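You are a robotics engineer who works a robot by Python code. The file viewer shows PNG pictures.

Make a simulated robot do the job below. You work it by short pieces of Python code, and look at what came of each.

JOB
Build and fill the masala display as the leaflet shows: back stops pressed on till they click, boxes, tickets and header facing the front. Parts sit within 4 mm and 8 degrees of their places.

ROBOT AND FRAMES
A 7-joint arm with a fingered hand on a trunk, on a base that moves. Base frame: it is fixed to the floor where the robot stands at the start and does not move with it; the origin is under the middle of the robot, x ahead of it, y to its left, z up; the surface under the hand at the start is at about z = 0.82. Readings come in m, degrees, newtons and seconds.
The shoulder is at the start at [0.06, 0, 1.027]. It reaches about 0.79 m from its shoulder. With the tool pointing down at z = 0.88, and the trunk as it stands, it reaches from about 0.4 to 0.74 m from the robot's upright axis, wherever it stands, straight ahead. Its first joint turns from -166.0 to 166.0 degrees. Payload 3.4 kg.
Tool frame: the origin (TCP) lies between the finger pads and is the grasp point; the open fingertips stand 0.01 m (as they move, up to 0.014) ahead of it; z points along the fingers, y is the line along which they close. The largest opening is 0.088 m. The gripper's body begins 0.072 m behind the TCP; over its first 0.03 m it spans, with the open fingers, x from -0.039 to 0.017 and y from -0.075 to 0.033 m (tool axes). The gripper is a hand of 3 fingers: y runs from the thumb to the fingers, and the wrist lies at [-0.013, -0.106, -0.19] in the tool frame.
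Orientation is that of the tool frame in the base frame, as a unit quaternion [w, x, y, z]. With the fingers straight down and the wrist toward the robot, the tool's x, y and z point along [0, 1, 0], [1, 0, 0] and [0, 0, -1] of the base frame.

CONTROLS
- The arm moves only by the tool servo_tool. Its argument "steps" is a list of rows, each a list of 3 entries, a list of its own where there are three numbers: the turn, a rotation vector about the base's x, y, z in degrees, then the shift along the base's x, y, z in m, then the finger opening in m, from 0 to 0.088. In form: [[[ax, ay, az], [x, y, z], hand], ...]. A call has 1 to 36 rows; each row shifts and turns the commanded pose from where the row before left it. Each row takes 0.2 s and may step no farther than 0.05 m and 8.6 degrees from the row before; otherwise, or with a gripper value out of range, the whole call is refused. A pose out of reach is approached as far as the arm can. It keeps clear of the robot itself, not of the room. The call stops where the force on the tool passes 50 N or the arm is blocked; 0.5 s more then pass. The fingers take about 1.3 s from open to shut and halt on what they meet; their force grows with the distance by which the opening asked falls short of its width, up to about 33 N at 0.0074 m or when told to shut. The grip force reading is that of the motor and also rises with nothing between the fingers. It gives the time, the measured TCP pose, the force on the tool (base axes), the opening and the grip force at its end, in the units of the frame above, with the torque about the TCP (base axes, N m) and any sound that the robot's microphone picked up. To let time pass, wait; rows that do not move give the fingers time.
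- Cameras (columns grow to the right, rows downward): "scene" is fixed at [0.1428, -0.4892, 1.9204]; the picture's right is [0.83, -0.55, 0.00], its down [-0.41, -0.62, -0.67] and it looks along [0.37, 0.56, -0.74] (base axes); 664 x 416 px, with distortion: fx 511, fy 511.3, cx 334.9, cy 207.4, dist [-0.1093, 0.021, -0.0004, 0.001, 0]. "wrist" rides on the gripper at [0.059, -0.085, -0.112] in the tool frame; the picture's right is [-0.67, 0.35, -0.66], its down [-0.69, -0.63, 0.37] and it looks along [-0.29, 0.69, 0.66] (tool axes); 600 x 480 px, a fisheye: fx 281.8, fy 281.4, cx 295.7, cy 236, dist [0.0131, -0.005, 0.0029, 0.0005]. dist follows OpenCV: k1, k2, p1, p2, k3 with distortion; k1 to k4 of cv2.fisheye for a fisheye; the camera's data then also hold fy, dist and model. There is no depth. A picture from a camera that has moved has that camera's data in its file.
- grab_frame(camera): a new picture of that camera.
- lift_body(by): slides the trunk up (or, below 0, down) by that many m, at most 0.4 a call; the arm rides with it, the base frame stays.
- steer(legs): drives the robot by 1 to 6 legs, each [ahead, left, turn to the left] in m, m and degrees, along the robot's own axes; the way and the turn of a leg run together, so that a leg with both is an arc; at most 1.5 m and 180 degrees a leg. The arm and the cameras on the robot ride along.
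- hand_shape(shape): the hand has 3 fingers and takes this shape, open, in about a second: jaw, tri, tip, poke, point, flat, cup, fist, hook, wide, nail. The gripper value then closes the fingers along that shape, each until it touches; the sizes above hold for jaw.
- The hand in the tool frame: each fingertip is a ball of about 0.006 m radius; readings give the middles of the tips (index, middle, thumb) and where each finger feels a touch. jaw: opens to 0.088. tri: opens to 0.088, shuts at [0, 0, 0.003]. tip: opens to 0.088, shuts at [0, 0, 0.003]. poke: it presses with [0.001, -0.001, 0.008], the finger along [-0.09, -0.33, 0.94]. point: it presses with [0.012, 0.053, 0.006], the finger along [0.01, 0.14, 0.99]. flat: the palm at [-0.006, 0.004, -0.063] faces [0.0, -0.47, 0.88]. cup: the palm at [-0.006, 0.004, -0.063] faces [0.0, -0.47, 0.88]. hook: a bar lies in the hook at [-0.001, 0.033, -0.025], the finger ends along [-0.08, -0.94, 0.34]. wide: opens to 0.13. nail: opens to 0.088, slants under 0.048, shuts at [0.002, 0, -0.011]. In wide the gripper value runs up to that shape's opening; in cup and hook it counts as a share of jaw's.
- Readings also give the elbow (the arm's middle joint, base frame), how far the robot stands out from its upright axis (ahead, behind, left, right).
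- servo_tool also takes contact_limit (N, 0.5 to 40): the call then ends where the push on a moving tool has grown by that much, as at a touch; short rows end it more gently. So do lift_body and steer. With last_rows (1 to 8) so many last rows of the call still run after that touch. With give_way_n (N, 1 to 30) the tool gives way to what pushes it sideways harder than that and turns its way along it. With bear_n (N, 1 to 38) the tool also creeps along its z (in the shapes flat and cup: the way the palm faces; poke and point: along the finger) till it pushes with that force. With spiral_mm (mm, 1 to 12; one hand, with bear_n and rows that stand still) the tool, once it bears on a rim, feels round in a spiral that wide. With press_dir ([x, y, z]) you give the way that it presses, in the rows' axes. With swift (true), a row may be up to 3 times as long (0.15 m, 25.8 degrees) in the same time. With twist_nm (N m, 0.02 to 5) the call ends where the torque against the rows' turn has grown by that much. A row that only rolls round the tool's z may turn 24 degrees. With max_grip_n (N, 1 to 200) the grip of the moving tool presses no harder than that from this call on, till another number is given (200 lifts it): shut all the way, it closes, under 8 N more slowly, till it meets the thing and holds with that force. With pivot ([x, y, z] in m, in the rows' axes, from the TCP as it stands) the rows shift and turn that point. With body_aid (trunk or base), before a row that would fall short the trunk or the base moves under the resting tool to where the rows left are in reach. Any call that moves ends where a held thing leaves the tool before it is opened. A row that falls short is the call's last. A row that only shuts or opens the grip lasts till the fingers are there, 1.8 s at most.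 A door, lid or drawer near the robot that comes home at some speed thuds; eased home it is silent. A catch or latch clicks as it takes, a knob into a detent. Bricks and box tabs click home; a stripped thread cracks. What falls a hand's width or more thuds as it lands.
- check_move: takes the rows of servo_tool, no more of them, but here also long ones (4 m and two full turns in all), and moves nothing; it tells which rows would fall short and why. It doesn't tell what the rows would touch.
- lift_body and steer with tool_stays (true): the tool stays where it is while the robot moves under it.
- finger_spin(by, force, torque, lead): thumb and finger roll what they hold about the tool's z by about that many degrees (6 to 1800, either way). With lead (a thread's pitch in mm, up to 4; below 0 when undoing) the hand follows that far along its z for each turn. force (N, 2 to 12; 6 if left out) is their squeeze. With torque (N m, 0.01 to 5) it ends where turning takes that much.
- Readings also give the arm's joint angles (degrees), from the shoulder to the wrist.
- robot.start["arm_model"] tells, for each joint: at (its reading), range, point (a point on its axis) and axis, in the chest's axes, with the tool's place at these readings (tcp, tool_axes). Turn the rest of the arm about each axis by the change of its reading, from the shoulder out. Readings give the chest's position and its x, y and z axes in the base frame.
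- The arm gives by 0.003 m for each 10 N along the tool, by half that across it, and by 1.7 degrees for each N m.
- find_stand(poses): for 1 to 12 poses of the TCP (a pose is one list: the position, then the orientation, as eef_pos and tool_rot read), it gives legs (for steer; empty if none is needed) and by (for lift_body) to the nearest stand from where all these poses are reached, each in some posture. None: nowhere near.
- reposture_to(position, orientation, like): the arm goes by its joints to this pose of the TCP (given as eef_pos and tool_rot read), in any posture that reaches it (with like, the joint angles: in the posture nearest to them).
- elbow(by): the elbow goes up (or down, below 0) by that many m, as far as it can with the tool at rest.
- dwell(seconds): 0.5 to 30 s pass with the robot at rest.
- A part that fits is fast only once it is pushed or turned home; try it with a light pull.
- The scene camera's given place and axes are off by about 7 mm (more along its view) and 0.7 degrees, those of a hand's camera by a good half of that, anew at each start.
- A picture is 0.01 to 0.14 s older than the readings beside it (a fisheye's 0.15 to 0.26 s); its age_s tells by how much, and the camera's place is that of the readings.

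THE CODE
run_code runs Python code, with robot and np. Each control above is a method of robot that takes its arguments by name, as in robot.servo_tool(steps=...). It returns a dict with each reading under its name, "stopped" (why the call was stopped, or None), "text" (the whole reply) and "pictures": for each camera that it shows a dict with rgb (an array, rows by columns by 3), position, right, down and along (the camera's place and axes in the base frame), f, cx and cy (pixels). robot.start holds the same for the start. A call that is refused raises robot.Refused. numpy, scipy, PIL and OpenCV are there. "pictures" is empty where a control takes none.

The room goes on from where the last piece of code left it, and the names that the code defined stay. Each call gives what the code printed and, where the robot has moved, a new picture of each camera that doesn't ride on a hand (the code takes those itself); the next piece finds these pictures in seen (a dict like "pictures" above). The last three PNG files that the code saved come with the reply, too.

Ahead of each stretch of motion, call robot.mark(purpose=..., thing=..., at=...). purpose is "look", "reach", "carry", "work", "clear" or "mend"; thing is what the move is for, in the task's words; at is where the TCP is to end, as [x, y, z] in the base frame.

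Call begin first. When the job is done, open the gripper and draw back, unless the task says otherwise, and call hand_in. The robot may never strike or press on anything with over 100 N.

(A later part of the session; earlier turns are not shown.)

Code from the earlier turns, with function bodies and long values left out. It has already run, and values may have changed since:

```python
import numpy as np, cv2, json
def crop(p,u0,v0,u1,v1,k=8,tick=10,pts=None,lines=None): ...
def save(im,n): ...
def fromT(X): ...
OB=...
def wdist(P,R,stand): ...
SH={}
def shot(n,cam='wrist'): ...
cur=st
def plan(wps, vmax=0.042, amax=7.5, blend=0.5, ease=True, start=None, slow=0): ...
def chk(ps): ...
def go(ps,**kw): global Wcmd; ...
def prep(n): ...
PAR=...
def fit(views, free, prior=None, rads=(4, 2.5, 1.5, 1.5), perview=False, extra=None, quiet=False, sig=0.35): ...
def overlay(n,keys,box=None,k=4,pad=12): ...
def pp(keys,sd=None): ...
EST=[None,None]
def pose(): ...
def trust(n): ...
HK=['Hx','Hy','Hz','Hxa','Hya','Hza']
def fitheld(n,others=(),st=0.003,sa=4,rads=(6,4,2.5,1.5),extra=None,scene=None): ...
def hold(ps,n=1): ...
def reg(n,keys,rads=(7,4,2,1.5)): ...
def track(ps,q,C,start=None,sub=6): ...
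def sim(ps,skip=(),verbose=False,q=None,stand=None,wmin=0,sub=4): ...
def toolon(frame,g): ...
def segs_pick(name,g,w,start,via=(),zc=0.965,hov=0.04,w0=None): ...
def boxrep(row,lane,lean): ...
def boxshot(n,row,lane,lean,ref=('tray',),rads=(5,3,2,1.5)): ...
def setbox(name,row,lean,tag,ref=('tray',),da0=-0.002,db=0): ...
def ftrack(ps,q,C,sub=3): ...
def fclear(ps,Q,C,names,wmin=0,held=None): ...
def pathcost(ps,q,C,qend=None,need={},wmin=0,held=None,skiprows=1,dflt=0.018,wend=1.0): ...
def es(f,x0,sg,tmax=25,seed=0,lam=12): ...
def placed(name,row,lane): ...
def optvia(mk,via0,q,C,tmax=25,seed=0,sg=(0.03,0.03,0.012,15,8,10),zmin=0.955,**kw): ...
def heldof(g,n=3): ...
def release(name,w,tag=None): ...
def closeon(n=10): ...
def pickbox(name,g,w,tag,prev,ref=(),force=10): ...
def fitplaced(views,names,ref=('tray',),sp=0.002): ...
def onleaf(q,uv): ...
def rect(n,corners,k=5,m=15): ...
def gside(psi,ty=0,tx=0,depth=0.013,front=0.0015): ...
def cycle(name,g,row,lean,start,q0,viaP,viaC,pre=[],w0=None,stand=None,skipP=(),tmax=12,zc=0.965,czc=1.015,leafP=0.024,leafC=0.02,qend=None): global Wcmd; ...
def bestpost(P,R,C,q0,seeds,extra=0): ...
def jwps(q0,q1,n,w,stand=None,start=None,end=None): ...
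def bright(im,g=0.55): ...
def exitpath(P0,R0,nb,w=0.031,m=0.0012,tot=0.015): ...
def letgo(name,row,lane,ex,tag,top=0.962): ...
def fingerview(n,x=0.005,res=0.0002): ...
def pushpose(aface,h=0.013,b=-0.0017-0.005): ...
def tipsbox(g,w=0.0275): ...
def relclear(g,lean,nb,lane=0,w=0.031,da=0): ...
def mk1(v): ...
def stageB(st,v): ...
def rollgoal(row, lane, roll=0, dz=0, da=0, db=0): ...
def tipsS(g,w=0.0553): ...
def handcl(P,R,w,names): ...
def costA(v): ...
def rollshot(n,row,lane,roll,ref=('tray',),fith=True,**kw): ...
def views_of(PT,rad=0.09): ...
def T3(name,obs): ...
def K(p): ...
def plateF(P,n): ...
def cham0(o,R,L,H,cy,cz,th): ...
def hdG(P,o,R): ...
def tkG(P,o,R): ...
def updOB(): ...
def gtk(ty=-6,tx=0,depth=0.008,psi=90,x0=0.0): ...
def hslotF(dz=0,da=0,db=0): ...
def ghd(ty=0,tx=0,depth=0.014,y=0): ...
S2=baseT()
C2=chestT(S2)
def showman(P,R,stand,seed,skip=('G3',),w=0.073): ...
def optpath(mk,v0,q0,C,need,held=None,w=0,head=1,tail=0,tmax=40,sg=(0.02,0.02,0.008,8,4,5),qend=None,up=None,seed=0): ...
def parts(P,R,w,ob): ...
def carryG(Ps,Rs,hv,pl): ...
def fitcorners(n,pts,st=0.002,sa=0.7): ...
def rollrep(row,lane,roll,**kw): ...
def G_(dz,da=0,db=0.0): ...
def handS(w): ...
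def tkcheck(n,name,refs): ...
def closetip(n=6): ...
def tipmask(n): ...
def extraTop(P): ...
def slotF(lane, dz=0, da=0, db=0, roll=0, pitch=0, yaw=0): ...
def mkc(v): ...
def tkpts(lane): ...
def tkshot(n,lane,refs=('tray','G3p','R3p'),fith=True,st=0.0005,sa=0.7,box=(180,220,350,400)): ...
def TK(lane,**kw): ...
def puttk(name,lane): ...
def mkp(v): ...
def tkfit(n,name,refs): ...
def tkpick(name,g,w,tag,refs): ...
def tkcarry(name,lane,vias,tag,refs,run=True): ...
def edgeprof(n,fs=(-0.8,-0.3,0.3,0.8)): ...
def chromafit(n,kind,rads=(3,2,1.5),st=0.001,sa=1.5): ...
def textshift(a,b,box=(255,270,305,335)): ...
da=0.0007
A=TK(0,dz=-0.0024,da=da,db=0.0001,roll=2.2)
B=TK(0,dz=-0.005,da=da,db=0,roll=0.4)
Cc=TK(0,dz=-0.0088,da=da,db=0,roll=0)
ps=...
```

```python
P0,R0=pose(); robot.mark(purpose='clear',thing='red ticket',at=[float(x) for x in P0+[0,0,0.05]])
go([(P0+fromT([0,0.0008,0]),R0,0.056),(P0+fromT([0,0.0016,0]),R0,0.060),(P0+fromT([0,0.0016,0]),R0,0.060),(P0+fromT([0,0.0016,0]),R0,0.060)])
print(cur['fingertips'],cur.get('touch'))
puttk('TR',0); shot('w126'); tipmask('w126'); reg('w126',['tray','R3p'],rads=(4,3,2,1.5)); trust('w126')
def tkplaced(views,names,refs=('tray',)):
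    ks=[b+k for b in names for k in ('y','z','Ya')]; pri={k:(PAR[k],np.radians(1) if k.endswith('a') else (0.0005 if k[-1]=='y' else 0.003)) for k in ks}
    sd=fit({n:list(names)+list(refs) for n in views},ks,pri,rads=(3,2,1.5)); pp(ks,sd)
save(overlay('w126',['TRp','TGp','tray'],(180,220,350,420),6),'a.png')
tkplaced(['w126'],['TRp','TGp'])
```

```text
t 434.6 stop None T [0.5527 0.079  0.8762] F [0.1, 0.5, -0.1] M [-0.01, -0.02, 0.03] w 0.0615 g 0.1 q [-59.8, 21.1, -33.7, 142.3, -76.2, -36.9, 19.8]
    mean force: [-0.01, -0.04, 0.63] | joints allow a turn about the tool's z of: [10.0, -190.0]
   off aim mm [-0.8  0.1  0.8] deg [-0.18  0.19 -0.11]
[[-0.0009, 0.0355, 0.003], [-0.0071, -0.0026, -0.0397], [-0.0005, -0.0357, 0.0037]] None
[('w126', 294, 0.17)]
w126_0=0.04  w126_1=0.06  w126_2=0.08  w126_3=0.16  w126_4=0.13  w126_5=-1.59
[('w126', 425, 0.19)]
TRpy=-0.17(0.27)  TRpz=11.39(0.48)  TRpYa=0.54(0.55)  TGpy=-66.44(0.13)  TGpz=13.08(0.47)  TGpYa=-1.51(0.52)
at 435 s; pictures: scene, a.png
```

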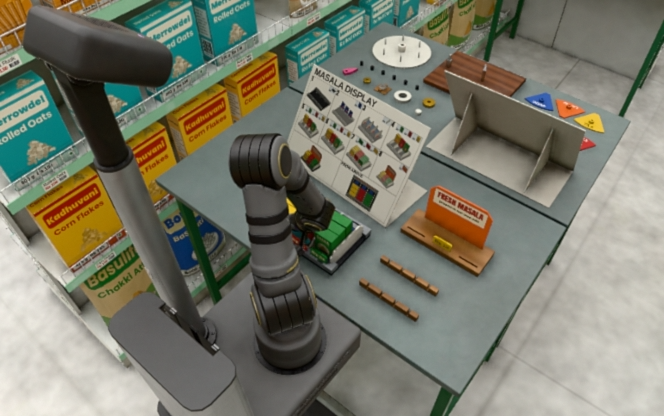

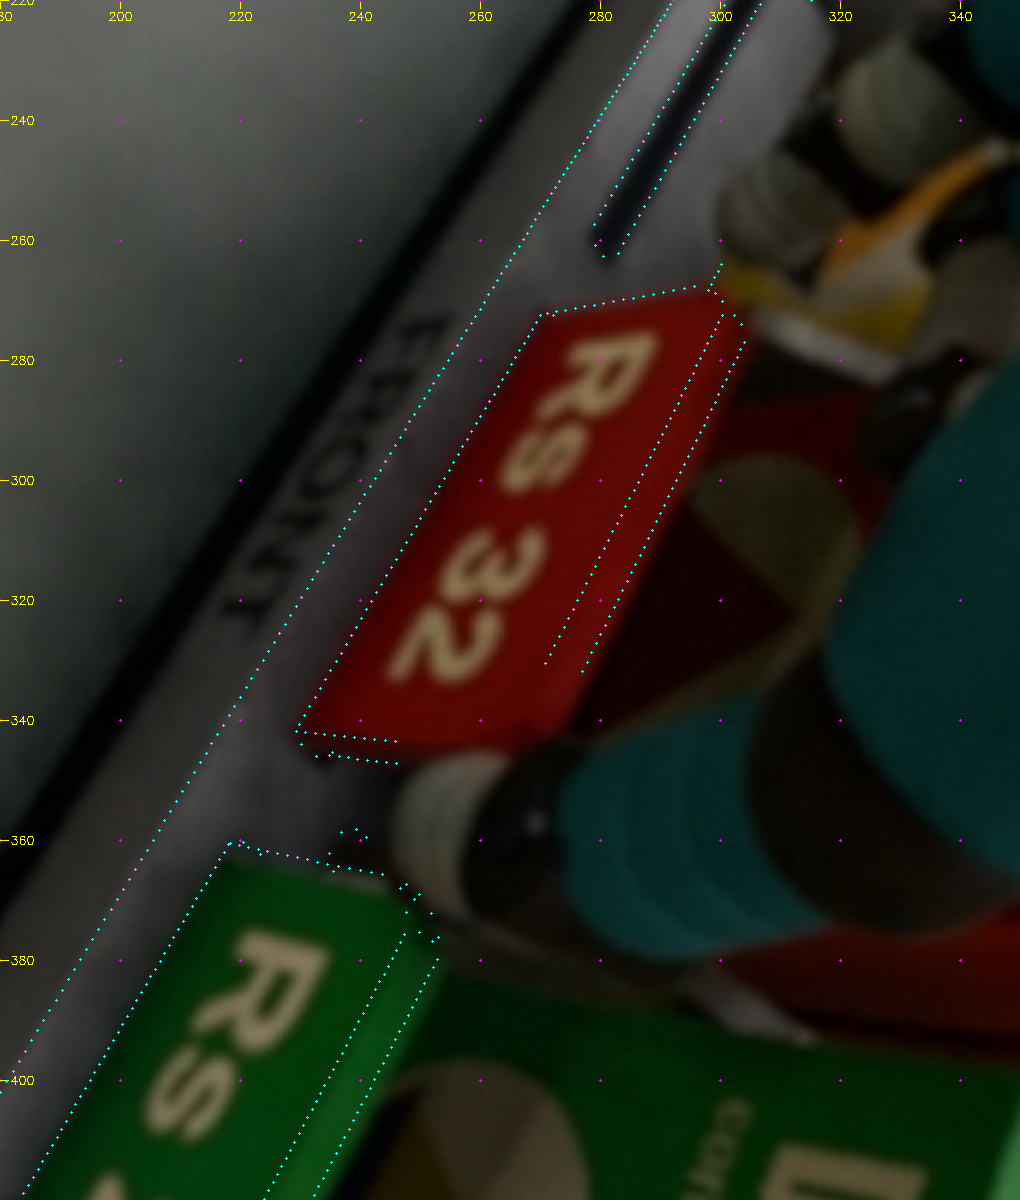

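```python
SLD=0.0156
gT=gtk(-9,-2,0.0088); PgT,RgT=toolon(plateF(PAR,'TY'),gT); wT=0.062; Ph=PgT+[0,0,0.026]
print(handcl(PgT,RgT,wT,['HD','HD2','HO']),wdist(PgT,RgT,S2))
Pp,Rp_=toolon(slotF(1,dz=-0.009),gT); print(handcl(Pp,Rp_,0.050,['R3p','Y3p','d4','d3','TRp']),wdist(Pp,Rp_,S2))
P0,R0=pose()
ps=mkp([(0.59,0.055,0.942,90,3,-5),(0.70,-0.09,0.937,90,0,-7)]); sim(ps,verbose=True); t=chk(ps)
Q=np.array([a[0] for a in track(ps,np.array(cur['joint angles']),C2,sub=2)]); cl=fclear(ps,Q,C2,[k for k in OB if k not in('table','tray','HO','railF')],wT); print(sorted((round(float(v),4),k) for k,v in cl.items())[:7])
if 'every row is in reach' in t and min(cl.values())>0.003:
    robot.mark(purpose='reach',thing='yellow ticket',at=[float(x) for x in PgT])
    go(hold(ps,2)); EST[0]=None; tkfit('w127','TY',['HO'])
```

```text
{'HD': 37.2, 'HD2': 30.7, 'HO': 10.0} 0.504
{'R3p': 10.9, 'Y3p': 5.6, 'd4': 4.5, 'd3': 5.7, 'TRp': 1.0} 0.295
[0.552 0.079 0.893] [-61.  17. -35. 142. -82. -34.  26.] 0.0 [(0.004, 'R3p'), (0.01, 'Y3p')]
[0.555 0.078 0.923] [-62.   9. -37. 142. -96. -32.  38.] 0.0001 [(0.013, 'G3p'), (0.013, 'R3p')]
[0.573 0.066 0.937] [ -58.   11.  -40.  138. -104.  -41.   43.] 0.0 [(0.012, 'G3p'), (0.012, 'R3p')]
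[0.596 0.046 0.941] [ -53.   16.  -42.  132. -106.  -50.   43.] 0.0 [(0.015, 'G1p'), (0.015, 'G3p')]
[0.616 0.021 0.941] [ -49.   20.  -44.  129. -108.  -55.   41.] 0.0 [(0.014, 'G1p'), (0.017, 'R1p')]
[ 0.635 -0.005  0.94 ] [ -44.   23.  -45.  125. -109.  -59.   39.] 0.0 [(0.016, 'G2p'), (0.017, 'G1p')]
[ 0.654 -0.03   0.939] [ -40.   27.  -46.  121. -109.  -63.   38.] 0.0 [(0.015, 'G2p'), (0.027, 'G1p')]
[ 0.673 -0.055  0.938] [ -35.   31.  -46.  116. -110.  -67.   36.] 0.0 [(0.017, 'G2p'), (0.031, 'p1')]
[ 0.693 -0.08   0.937] [ -31.   35.  -46.  110. -110.  -71.   35.] 0.0 [(0.04, 'G2p'), (0.047, 'p1')]
[ 0.711 -0.106  0.932] [ -26.   40.  -46.  105. -110.  -73.   34.] 0.0 [(0.063, 'd1t'), (0.064, 'G2p')]
[ 0.728 -0.131  0.925] [ -21.   44.  -45.   99. -109.  -76.   33.] 0.0 [(0.078, 'TY'), (0.078, 'leaf')]
[ 0.746 -0.156  0.917] [ -16.   49.  -44.   92. -108.  -78.   32.] 0.0 [(0.059, 'TY'), (0.074, 'HO')]
[ 0.763 -0.182  0.909] [ -11.   54.  -44.   85. -107.  -80.   32.] 0.0 [(0.043, 'TY'), (0.062, 'HO')]
[ 0.776 -0.2    0.903] [  -7.   57.  -43.   79. -107.  -81.   33.] 0.0 [(0.032, 'TY'), (0.054, 'HO')]
[ 0.783 -0.209  0.895] [  -5.   60.  -42.   76. -106.  -82.   33.] 0.0001 [(0.023, 'TY'), (0.047, 'HO')]
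[ 0.787 -0.213  0.888] [  -4.   62.  -42.   74. -106.  -82.   33.] 0.0001 [(0.016, 'TY'), (0.04, 'HO')]
[ 0.789 -0.214  0.884] [  -4.   63.  -42.   73. -106.  -81.   33.] 0.0 [(0.013, 'TY'), (0.036, 'HO')]
sim rows 17 err 0.0001 q [  -4.   63.  -42.   73. -106.  -81.   33.] mast 0.112 lim j4 5 dq 13 min|q6| 32 min|q2| 9 clear [(0.004, 'R3p'), (0.01, 'Y3p'), (0.011, 'TGp'), (0.012, 'G3p')]
check: every row is in reach
fingertips at the last pose, as now bent (base frame): [[0.808, 0.07, 0.879], [0.818, 0.034, 0.924], [0.829, 0.001, 0.882]]
[(0.0042, 'R3p'), (0.0103, 'Y3p'), (0.0114, 'TGp'), (0.0115, 'G3p'), (0.012, 'TRp'), (0.0125, 'TY'), (0.0141, 'G1p')]
t 438.5 stop None T [ 0.7903 -0.2164  0.8837] F [0.3, 0.5, -0.5] M [0.01, 0.01, -0.01] w 0.062 g 0.1 q [-3.4, 62.6, -41.3, 72.0, -106.7, -81.3, 33.1]
    mean force: [0.05, 0.17, -0.37] | joints allow a turn about the tool's z of: [280.0, -240.0]
   off aim mm [ 1.2 -2.4 -0.6] deg [-0.52  0.13  0.31]
[('w127', 378, 0.13)]
TYu=790.23(0.45)  TYv=-214.87(0.32)  TYa=0.20(0.27)  TYYa=-1.14(0.58)
w127_0=0.02  w127_1=0.06  w127_2=0.07  w127_3=-0.86  w127_4=0.19  w127_5=-0.07
at 439 s; pictures: scene, a.png
```

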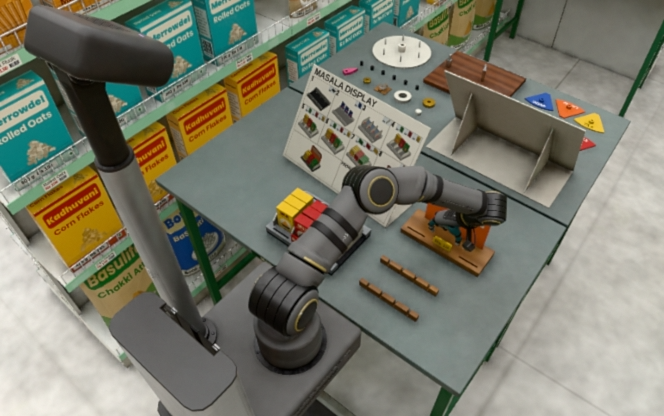

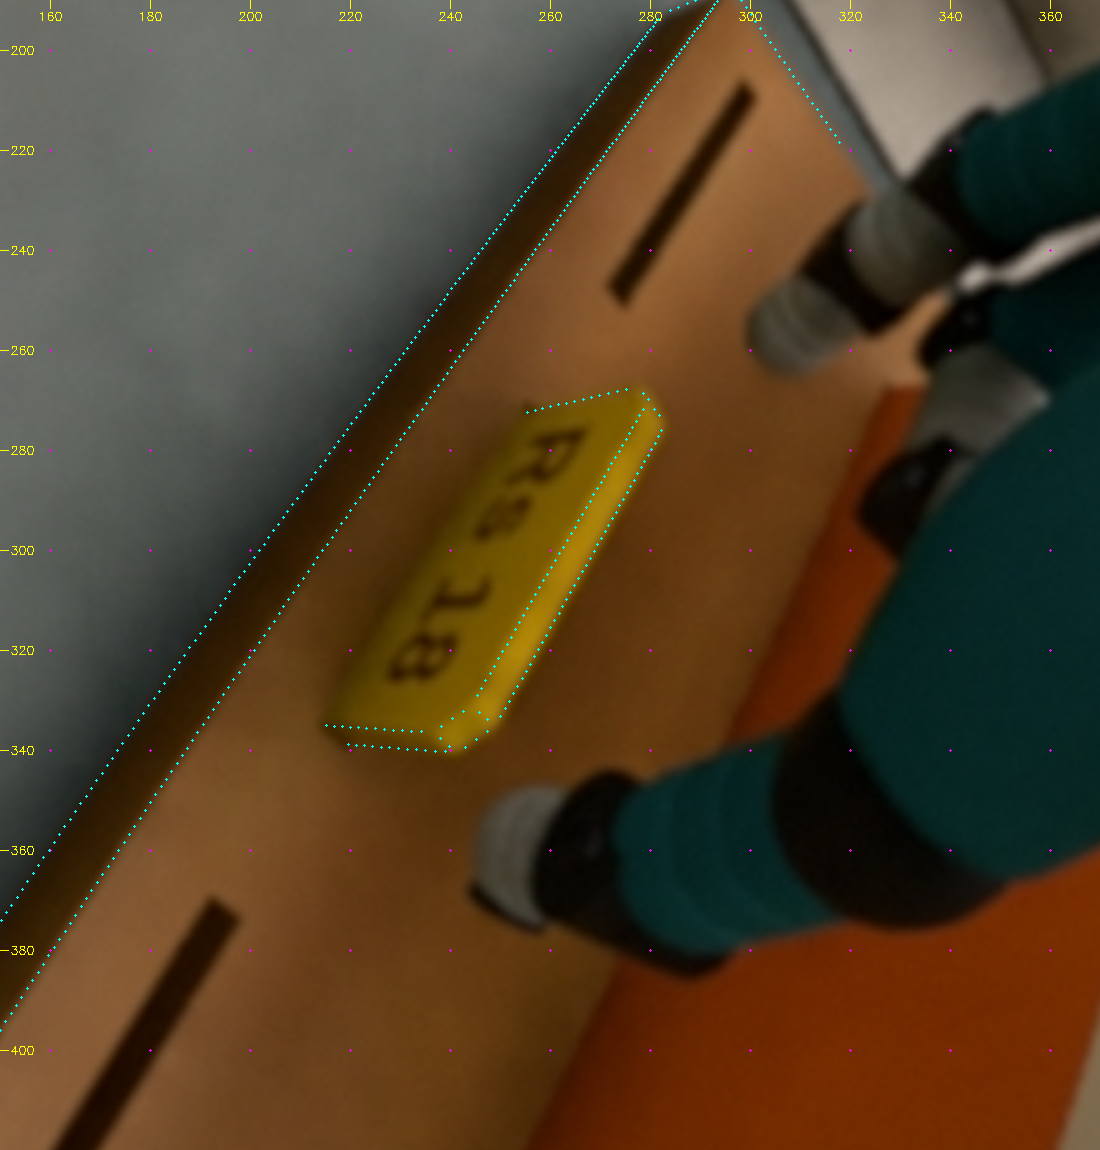

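```python
ok=tkpick('TY',gT,wT,'w128',['HO']); print(ok)
if ok: tkcarry('TY',1,[(0.72,-0.10,0.945,90,-1,-8),(0.62,0.06,0.978,90,2,-6)],'w129',('tray','Y3p','TRp'),run=False)
```

```text
sim rows 5 err 0.0 q [  -2.   66.  -40.   70. -106.  -80.   33.] mast 0.114 lim j6 34 dq 1 min|q6| 80 min|q2| 63 clear [(0.001, 'TY'), (0.01, 'HO'), (0.028, 'HD2')]
t 440.1 stop None T [ 0.7896 -0.2143  0.8568] F [-0.3, -0.4, 0.4] M [-0.04, 0.0, 0.02] w 0.062 g 0.1 q [-2.0, 66.3, -39.7, 70.0, -105.5, -80.3, 32.3]
    mean force: [0.24, -0.44, -0.61] | joints allow a turn about the tool's z of: [280.0, -240.0]
   off aim mm [ 0.5  0.5 -1.5] deg [ 0.07 -0.22  0.11]
[('w128a', 340, 0.14)]
w128a_0=-0.06  w128a_1=0.01  w128a_2=0.06  w128a_3=-0.64  w128a_4=-0.78  w128a_5=-0.14
index, thumb in ticket frame (from top) mm [[0.4, 37.1, -11.2], [-0.1, -36.8, -7.9]] [[-0.0009, 0.0355, 0.003], [-0.0071, -0.0026, -0.0397], [-0.0013, -0.0371, 0.0033]]
t 441.7 stop None T [ 0.7895 -0.2138  0.8571] F [-0.5, 2.1, 0.0] M [-0.02, 0.01, 0.0] w 0.0507 g 6.3 q [-2.0, 66.3, -39.7, 70.0, -105.5, -80.3, 32.3]
    mean force: [-0.37, 0.62, -0.06] | touch: [[-0.0009, 0.0254, 0.0035], -, [0.0003, -0.0278, 0.0035]] | joints allow a turn about the tool's z of: [280.0, -240.0]
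[[-0.0003, 0.0304, 0.0031], [-0.0078, -0.0028, -0.0467], [-0.0001, -0.0322, 0.0033]] [[-0.0009, 0.0254, 0.0035], None, [0.0003, -0.0278, 0.0035]]
[('w128b', 293, 0.13)]
w128b_0=-0.05  w128b_1=-0.01  w128b_2=0.06  w128b_3=-0.56  w128b_4=-0.65  w128b_5=-0.39
[('w128b', 70, 0.2)]
Hx=5.03(0.40)  Hy=-0.06(0.40)  Hz=36.28(0.44)  Hxa=0.78(0.56)  Hya=0.27(0.58)  Hza=-0.69(0.42)
held origin T [ 0.7904 -0.2152  0.8209] rot(T) [-0.48 -0.87  0.79]
True
sim rows 20 err 0.0002 q [-65.  23. -31. 134. -80. -35.  35.] mast 0.106 lim j4 13 dq 10 min|q6| 33 min|q2| 9 clear [(0.007, 'Y3p'), (0.008, 'H-railF'), (0.009, 'H-d4'), (0.01, 'H-d3')]
check: every row is in reach
fingertips at the last pose, as now bent (base frame): [[0.474, 0.333, 0.891], [0.484, 0.301, 0.94], [0.493, 0.273, 0.89]]
[(0.0072, 'Y3p'), (0.0105, 'd4'), (0.0109, 'G2p'), (0.0111, 'TRp'), (0.0119, 'R3p'), (0.0119, 'd3'), (0.0184, 'R2p')]
at 442 s; pictures: scene, a.png
```

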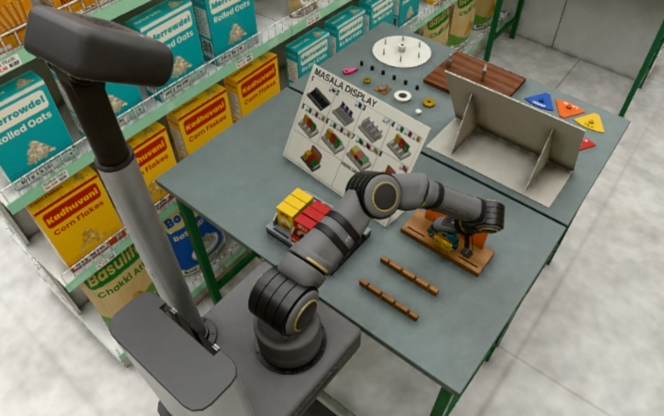

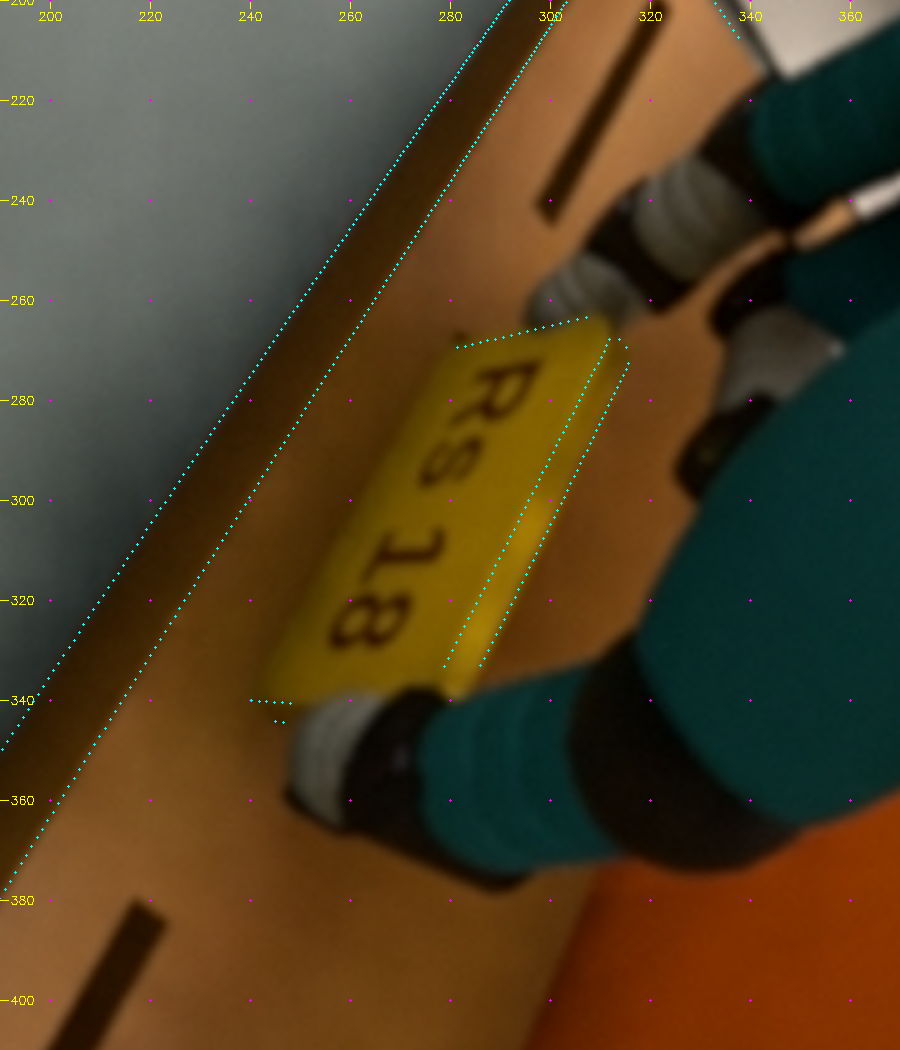

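```python
h0={k:PAR[k] for k in HK}
ok=tkcarry('TY',1,[(0.72,-0.10,0.95,90,-1,-8),(0.62,0.06,0.978,90,2,-6)],'w129',('tray','Y3p','TRp'))
PAR.update(h0); chromafit('w129','Y',st=0.0007,sa=1.0); X=tkpts(1); edgeprof('w129')
save(overlay('w129',['H','tray','TRp'],(190,240,330,390),7),'a.png')
```

```text
sim rows 20 err 0.0002 q [-65.  23. -31. 134. -80. -35.  35.] mast 0.106 lim j4 13 dq 10 min|q6| 33 min|q2| 9 clear [(0.007, 'Y3p'), (0.008, 'H-railF'), (0.009, 'H-d4'), (0.01, 'H-d3')]
check: every row is in reach
fingertips at the last pose, as now bent (base frame): [[0.474, 0.333, 0.891], [0.484, 0.301, 0.94], [0.493, 0.273, 0.891]]
[(0.0072, 'Y3p'), (0.0105, 'd4'), (0.0111, 'TRp'), (0.0119, 'R3p'), (0.0119, 'd3'), (0.0131, 'G2p'), (0.0196, 'd3t')]
t 447.2 stop None T [0.553  0.1429 0.8936] F [-0.6, 0.5, 0.3] M [0.01, 0.01, 0.02] w 0.0517 g 6.0 q [-67.2, 22.6, -32.9, 134.5, -80.1, -35.8, 35.0]
    mean force: [-0.21, 0.14, -0.13] | touch: [[0.0005, 0.0258, 0.0029], -, [-0.001, -0.0282, 0.0027]] | joints allow a turn about the tool's z of: [60.0, -190.0]
   off aim mm [ 0.7 -0.8  0.2] deg [-0.33  0.31 -0.23]
[('w129', 322, 0.26)]
w129_0=-0.00  w129_1=0.11  w129_2=-0.00  w129_3=-0.34  w129_4=0.23  w129_5=-0.22
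[('w129', 113, 0.29)]
Hx=4.26(0.23)  Hy=0.41(0.43)  Hz=37.69(0.59)  Hxa=-2.18(0.59)  Hya=1.15(0.27)  Hza=-1.12(0.39)
held origin T [0.5527 0.1438 0.8558] rot(T) [-0.72  1.17 -0.26]
right corner [-1.81  1.84  8.05] left corner [-1.12  1.83  7.81] ypr [-0.74  1.17 -0.26]
[('w129', 106, 0.2)]
Hx=4.60(0.18)  Hy=-1.19(0.32)  Hz=36.60(0.45)  Hxa=-0.03(0.53)  Hya=0.84(0.26)  Hza=0.52(0.32)
held origin T [0.5522 0.1422 0.8569] rot(T) [0.93 0.83 1.9 ]
right corner [-1.54  0.24  8.07] left corner [-2.36  0.21  9.84] ypr [0.91 0.83 1.9 ]
R  20  13  10   9  12  22  35  53  73  92 109 122 129 134 135 135 135
G  21  14  10   8   9  16  25  39  55  70  83  93  98 102 102 102 102
B  22  16  11   6   3   3   3   6   9  12  13  13  11   9   7   5   4

R  25  16  12  10  15  26  41  61  81 100 117 128 135 140 141 141 142
G  25  17  11   8  10  18  29  44  60  75  89  98 103 106 106 107 107
B  26  17  10   3   0   0   1   4   8  10  12  11  10   7   5   3   2

R  69  62  57  55  58  65  75  89 103 117 129 137 142 145 146 147 147
G  68  61  55  52  53  57  64  74  84  93 101 106 109 110 110 110 110
B  68  60  54  48  46  44  43  41  39  36  32  26  20  14  10   7   5

  -40 -35 -30 -25 -20 -15 -10  -5   0   5  10  15  20  25  30  35  40
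at 447 s; pictures: scene, b.png, a.png
```

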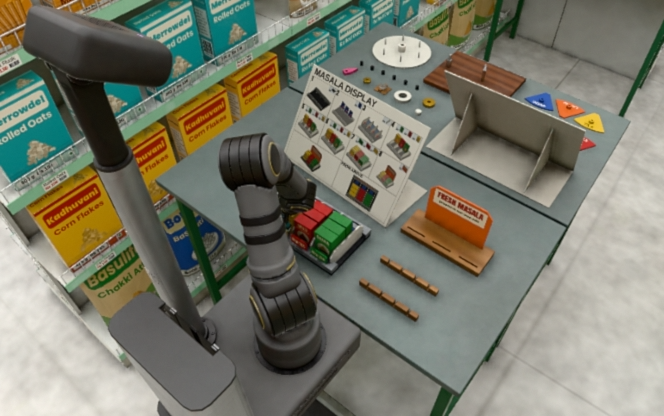

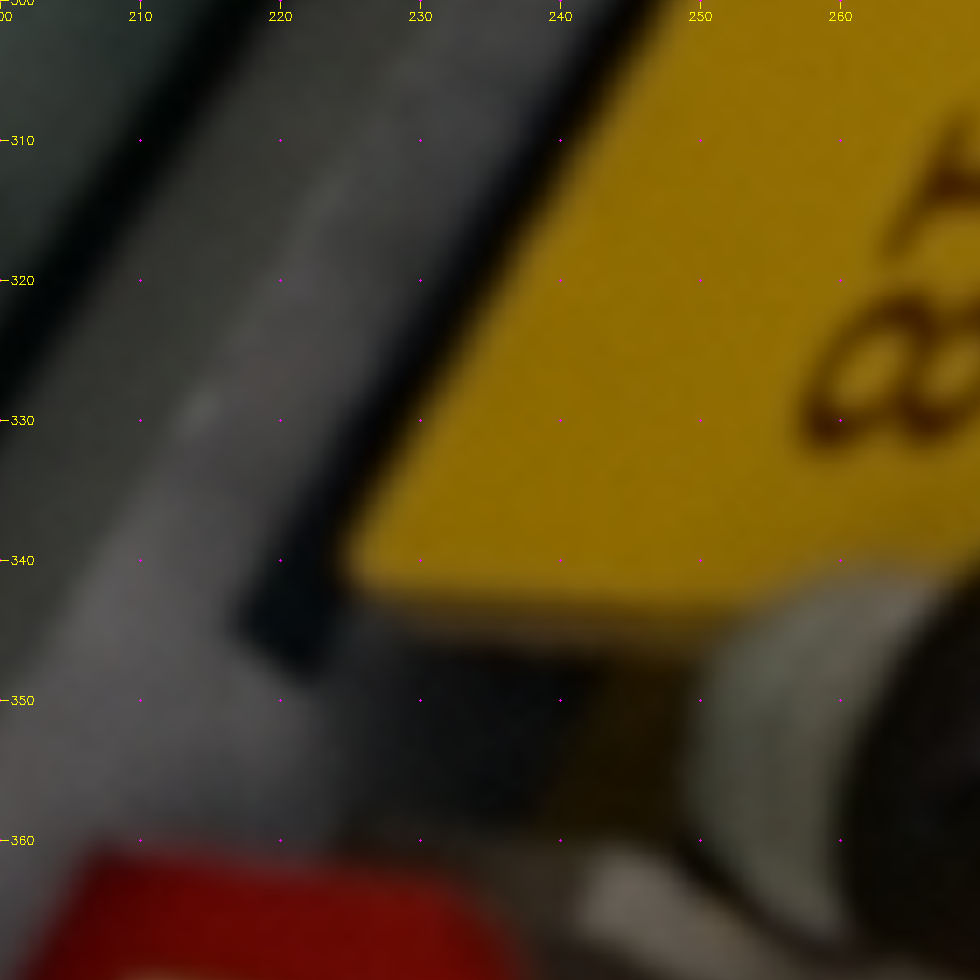

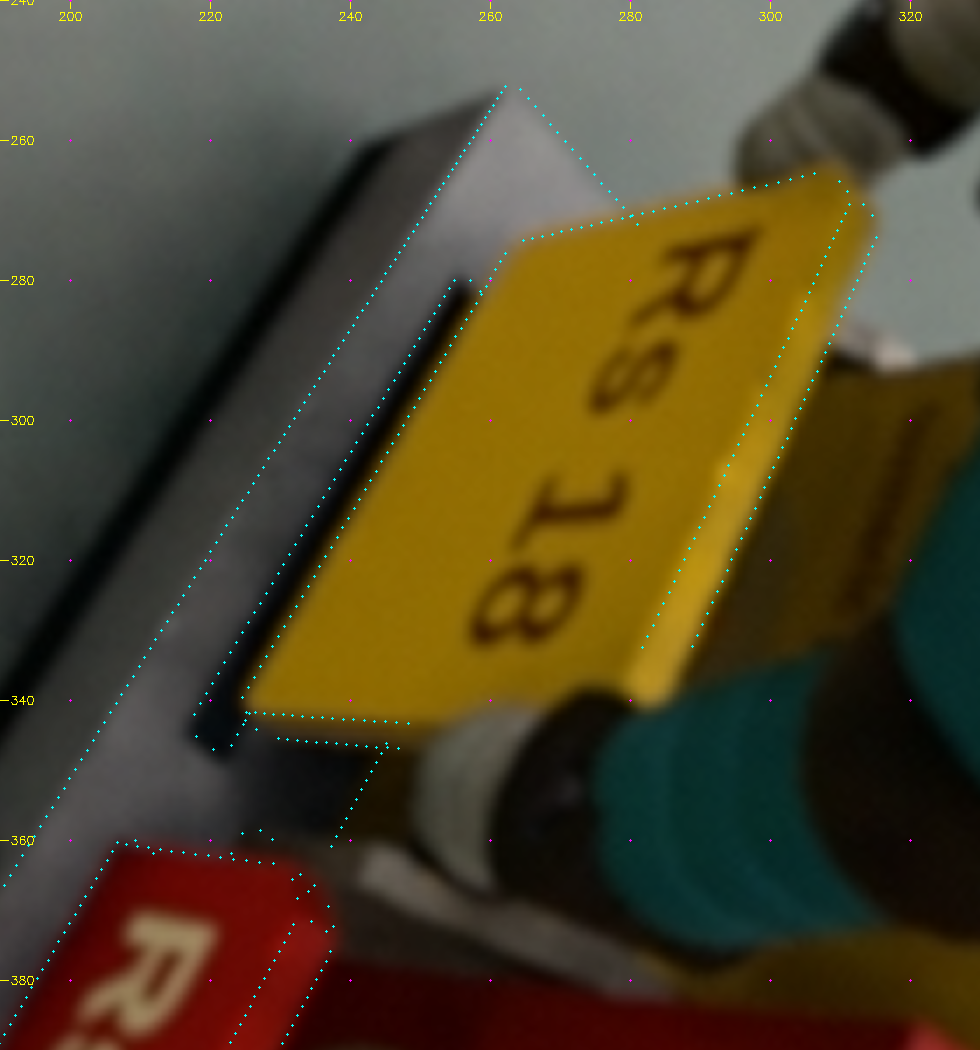

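```python
textshift('w128b','w129',(255,272,298,335))
def reg2(n,keys,rads=(5,3,2,1.5),sp=0.0012,sr=0.2):
    ks=[n+'_%d'%i for i in range(6)]
    for k in ks: PAR[k]=0.
    pri={k:(0,np.radians(sr) if i<3 else sp) for i,k in enumerate(ks)}
    sd=fit({n:list(keys)},ks,pri,rads=rads); pp(ks,sd)
for keys in (['tray'],['tray','Y3p','R3p'],['tray','Y3p','R3p','TRp','TGp']):
    reg2('w129',keys); tkpts(1)
save(overlay('w129',['H','tray','TRp','TGp','Y3p','R3p'],(120,230,350,480),4),'a.png')
```

```text
text shift px [0.65 1.91] rot -1.98 cc 0.516
[('w129', 198, 0.17)]
w129_0=0.01(0.17)  w129_1=0.03(0.19)  w129_2=-0.02(0.09)  w129_3=-0.87(0.22)  w129_4=0.44(0.27)  w129_5=0.50(0.37)
right corner [-1.93  0.6   8.8 ] left corner [-2.74  0.56 10.55] ypr [0.89 0.74 1.89]
[('w129', 296, 0.23)]
w129_0=-0.04(0.14)  w129_1=0.00(0.13)  w129_2=-0.05(0.09)  w129_3=-0.14(0.13)  w129_4=0.30(0.16)  w129_5=-0.80(0.19)
right corner [-1.29  0.21  7.52] left corner [-2.07  0.17  9.23] ypr [0.86 0.73 1.83]
[('w129', 421, 0.29)]
w129_0=-0.07(0.14)  w129_1=0.16(0.12)  w129_2=-0.01(0.08)  w129_3=-0.01(0.12)  w129_4=0.31(0.14)  w129_5=-0.81(0.18)
right corner [-1.25  0.19  7.5 ] left corner [-2.06  0.15  9.23] ypr [0.9  0.89 1.86]
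at 447 s; pictures: a.png
```

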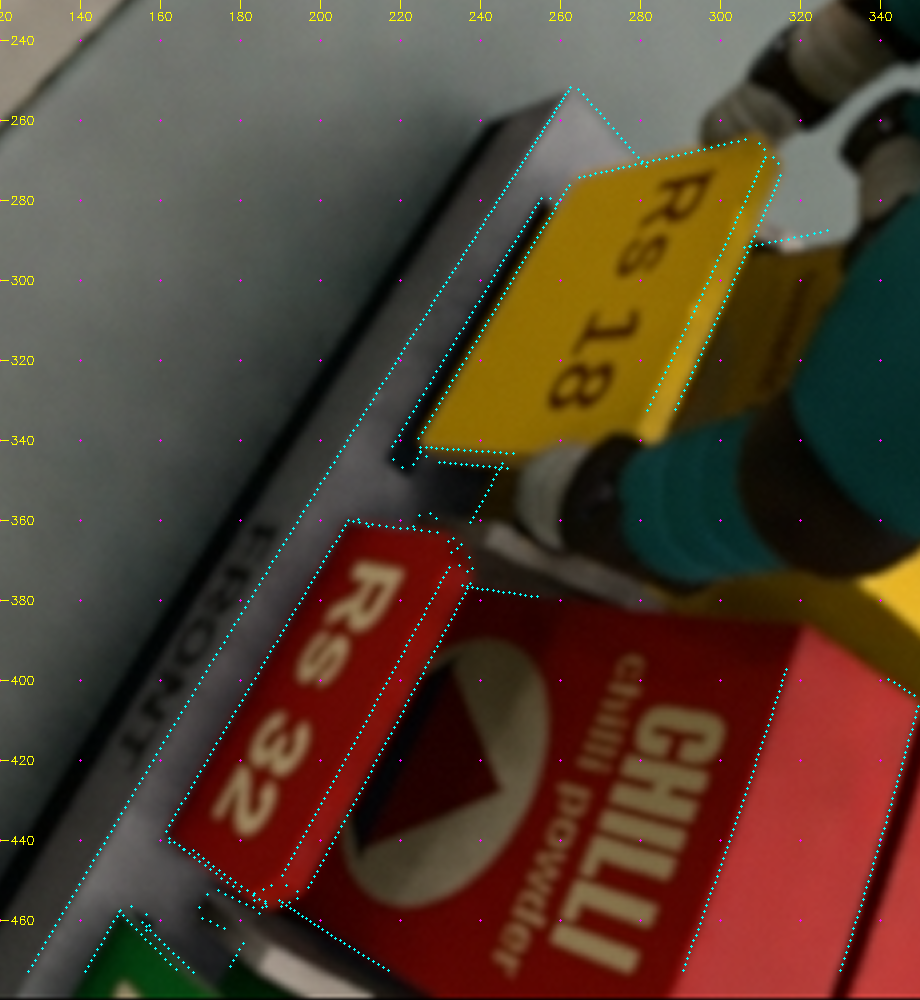

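```python
trust('w129')
A=TK(1,dz=0.003,da=0.0005,db=0.0014,roll=3.5); B=TK(1,dz=-0.0020,da=0.0005,db=0.0012,roll=3.5)
ps=plan([(A[0],A[1],0.)],vmax=0.002,amax=0.7,blend=0,ease=False)+plan([(B[0],B[1],0.)],vmax=0.0012,blend=0,ease=False,start=A)
go(hold(ps,2),contact_limit=1.8); X=tkshot('w130',1,refs=('tray','Y3p','R3p','TRp'),fith=False); textshift('w129','w130',(258,275,298,335))
```

```text
t 449.6 stop None T [0.5537 0.143  0.8838] F [1.0, 0.4, -0.1] M [0.0, -0.03, 0.0] w 0.0487 g 5.7 q [-66.4, 24.8, -32.2, 135.2, -72.9, -37.4, 28.6]
    mean force: [0.27, 0.16, -0.03] | touch: [[0.0005, 0.0249, 0.0028], -, [0.0017, -0.0291, 0.0032]] | joints allow a turn about the tool's z of: [60.0, -200.0]
   off aim mm [ 0.2 -0.2 -0.6] deg [-0.15 -0.44  0.18]
[('w130', 391, 0.36)]
w130_0=0.04  w130_1=0.12  w130_2=-0.02  w130_3=0.91  w130_4=0.05  w130_5=-1.07
right corner [ 1.55  1.53 -2.24] left corner [1.54 1.44 0.88] ypr [-0.01 -0.24  3.35]
text shift px [-1.21 -1.  ] rot 3.13 cc 0.897
at 450 s; pictures: scene, a.png, b.png
```

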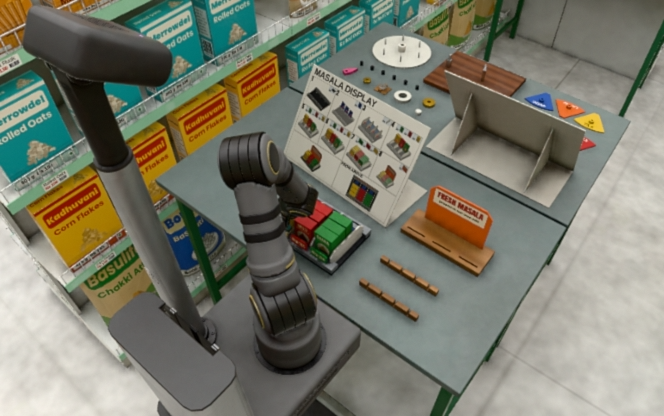

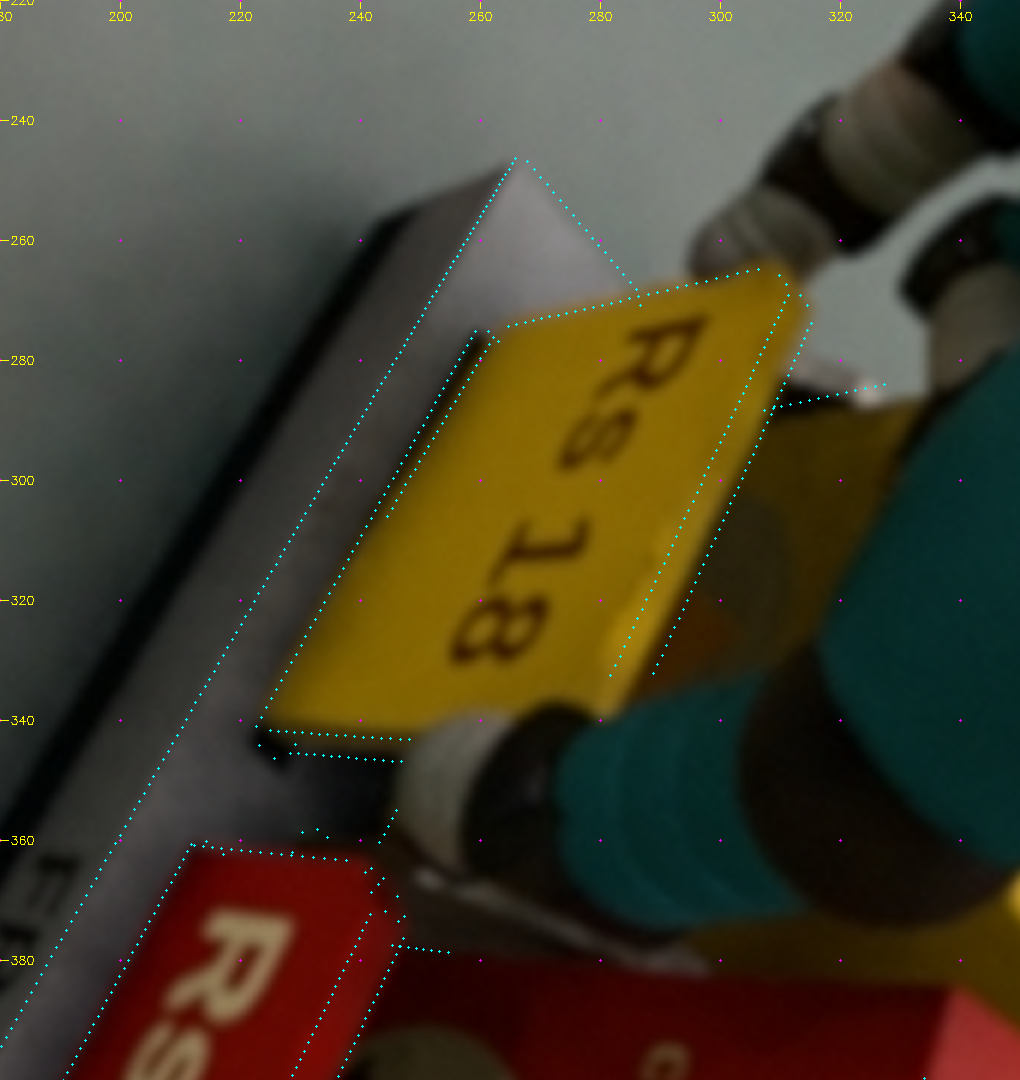

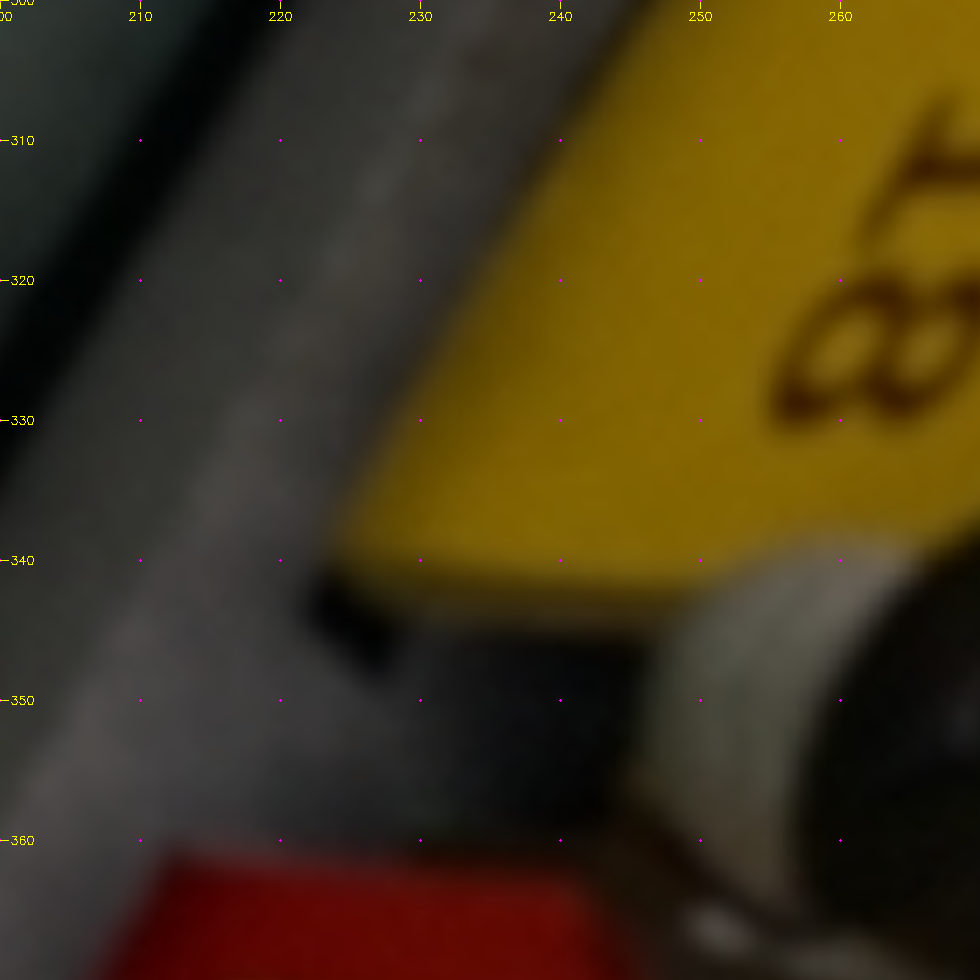

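```python
h1={k:PAR[k] for k in HK}
PAR['Hza']+=np.radians(1.3); PAR['Hx']+=0.0004; PAR['Hy']+=0.0005
chromafit('w130','Y',rads=(3,2,1.5),st=0.0008,sa=1.2); X=tkpts(1)
save(overlay('w130',['H','tray'],(200,250,330,365),8),'a.png')
save(bright(crop(SH['w130'],215,262,285,355,11,10)) if False else crop(SH['w130'],215,262,285,355,11,10),'b.png')
```

```text
[('w130', 77, 0.18)]
Hx=4.94(0.30)  Hy=-0.78(0.40)  Hz=37.11(0.54)  Hxa=0.31(0.54)  Hya=0.55(0.32)  Hza=-0.48(0.37)
held origin T [0.5554 0.1439 0.8467] rot(T) [-1.01 -0.47  3.7 ]
right corner [ 0.84  1.97 -2.95] left corner [1.76 1.85 0.5 ] ypr [-1.02 -0.47  3.7 ]
at 450 s; pictures: a.png, b.png
```

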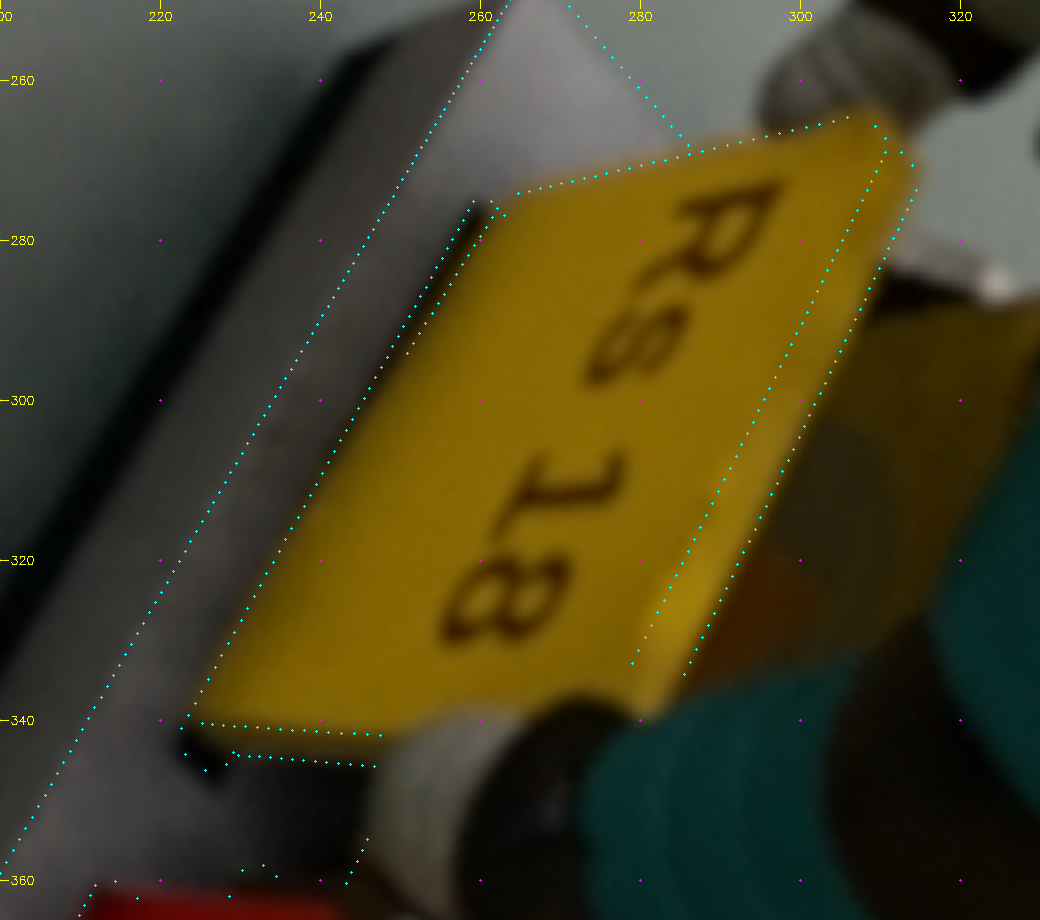

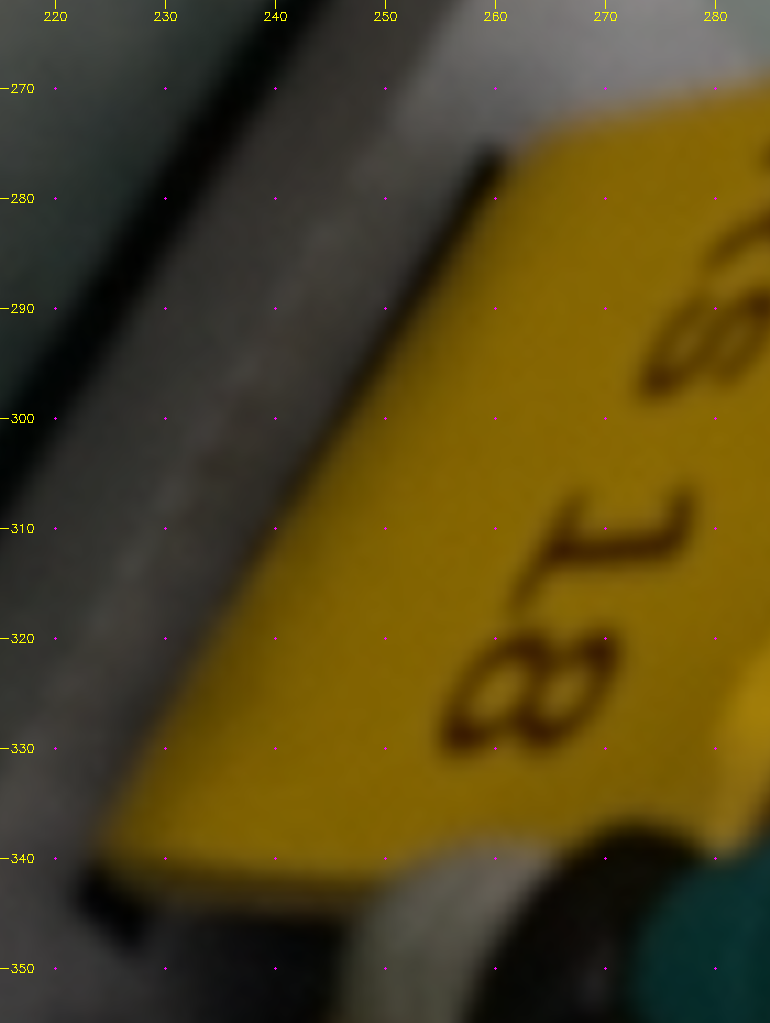

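```python
trust('w130'); da=0.0008
A=TK(1,dz=-0.0031,da=da,db=0.0001,roll=3.2); B=TK(1,dz=-0.0055,da=da,db=0,roll=0.6); Cc=TK(1,dz=-0.0092,da=da,db=0,roll=0)
ps=plan([(A[0],A[1],0.)],vmax=0.001,amax=0.6,blend=0,ease=False)+plan([(B[0],B[1],0.)],vmax=0.001,amax=0.6,blend=0,ease=False,start=A)+plan([(Cc[0],Cc[1],0.)],vmax=0.002,blend=0,ease=False,start=B)
go(hold(ps,2),contact_limit=2.2); X=tkshot('w131',1,refs=('tray','Y3p','R3p','TRp'),fith=False); textshift('w130','w131',(258,275,298,335))
print(handcl(*pose(),0.0497,['TRp','d4','d3','Y3p']))
```

```text
t 452.4 stop None T [0.5531 0.1433 0.8767] F [0.1, 1.0, -0.5] M [-0.03, 0.01, -0.01] w 0.0493 g 6.2 q [-67.2, 26.1, -31.4, 133.2, -77.0, -34.4, 32.7]
    mean force: [0.22, 0.04, -0.16] | touch: [[-0.0002, 0.0252, 0.0037], -, [0.0005, -0.0289, 0.0015]] | joints allow a turn about the tool's z of: [60.0, -200.0]
   off aim mm [-1.  -0.8  0.6] deg [ 0.19 -0.39  0.09]
[('w131', 369, 0.35)]
w131_0=-0.02  w131_1=0.18  w131_2=0.04  w131_3=-0.77  w131_4=0.58  w131_5=-1.85
right corner [ 0.44  0.1  -8.95] left corner [ 0.45  0.1  -8.78] ypr [-0.01 -0.28  0.18]
text shift px [0.61 0.61] rot -1.56 cc 0.91
{'TRp': 3.2, 'd4': 5.0, 'd3': 5.9, 'Y3p': 5.9}
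at 452 s; pictures: scene, a.png, b.png
```

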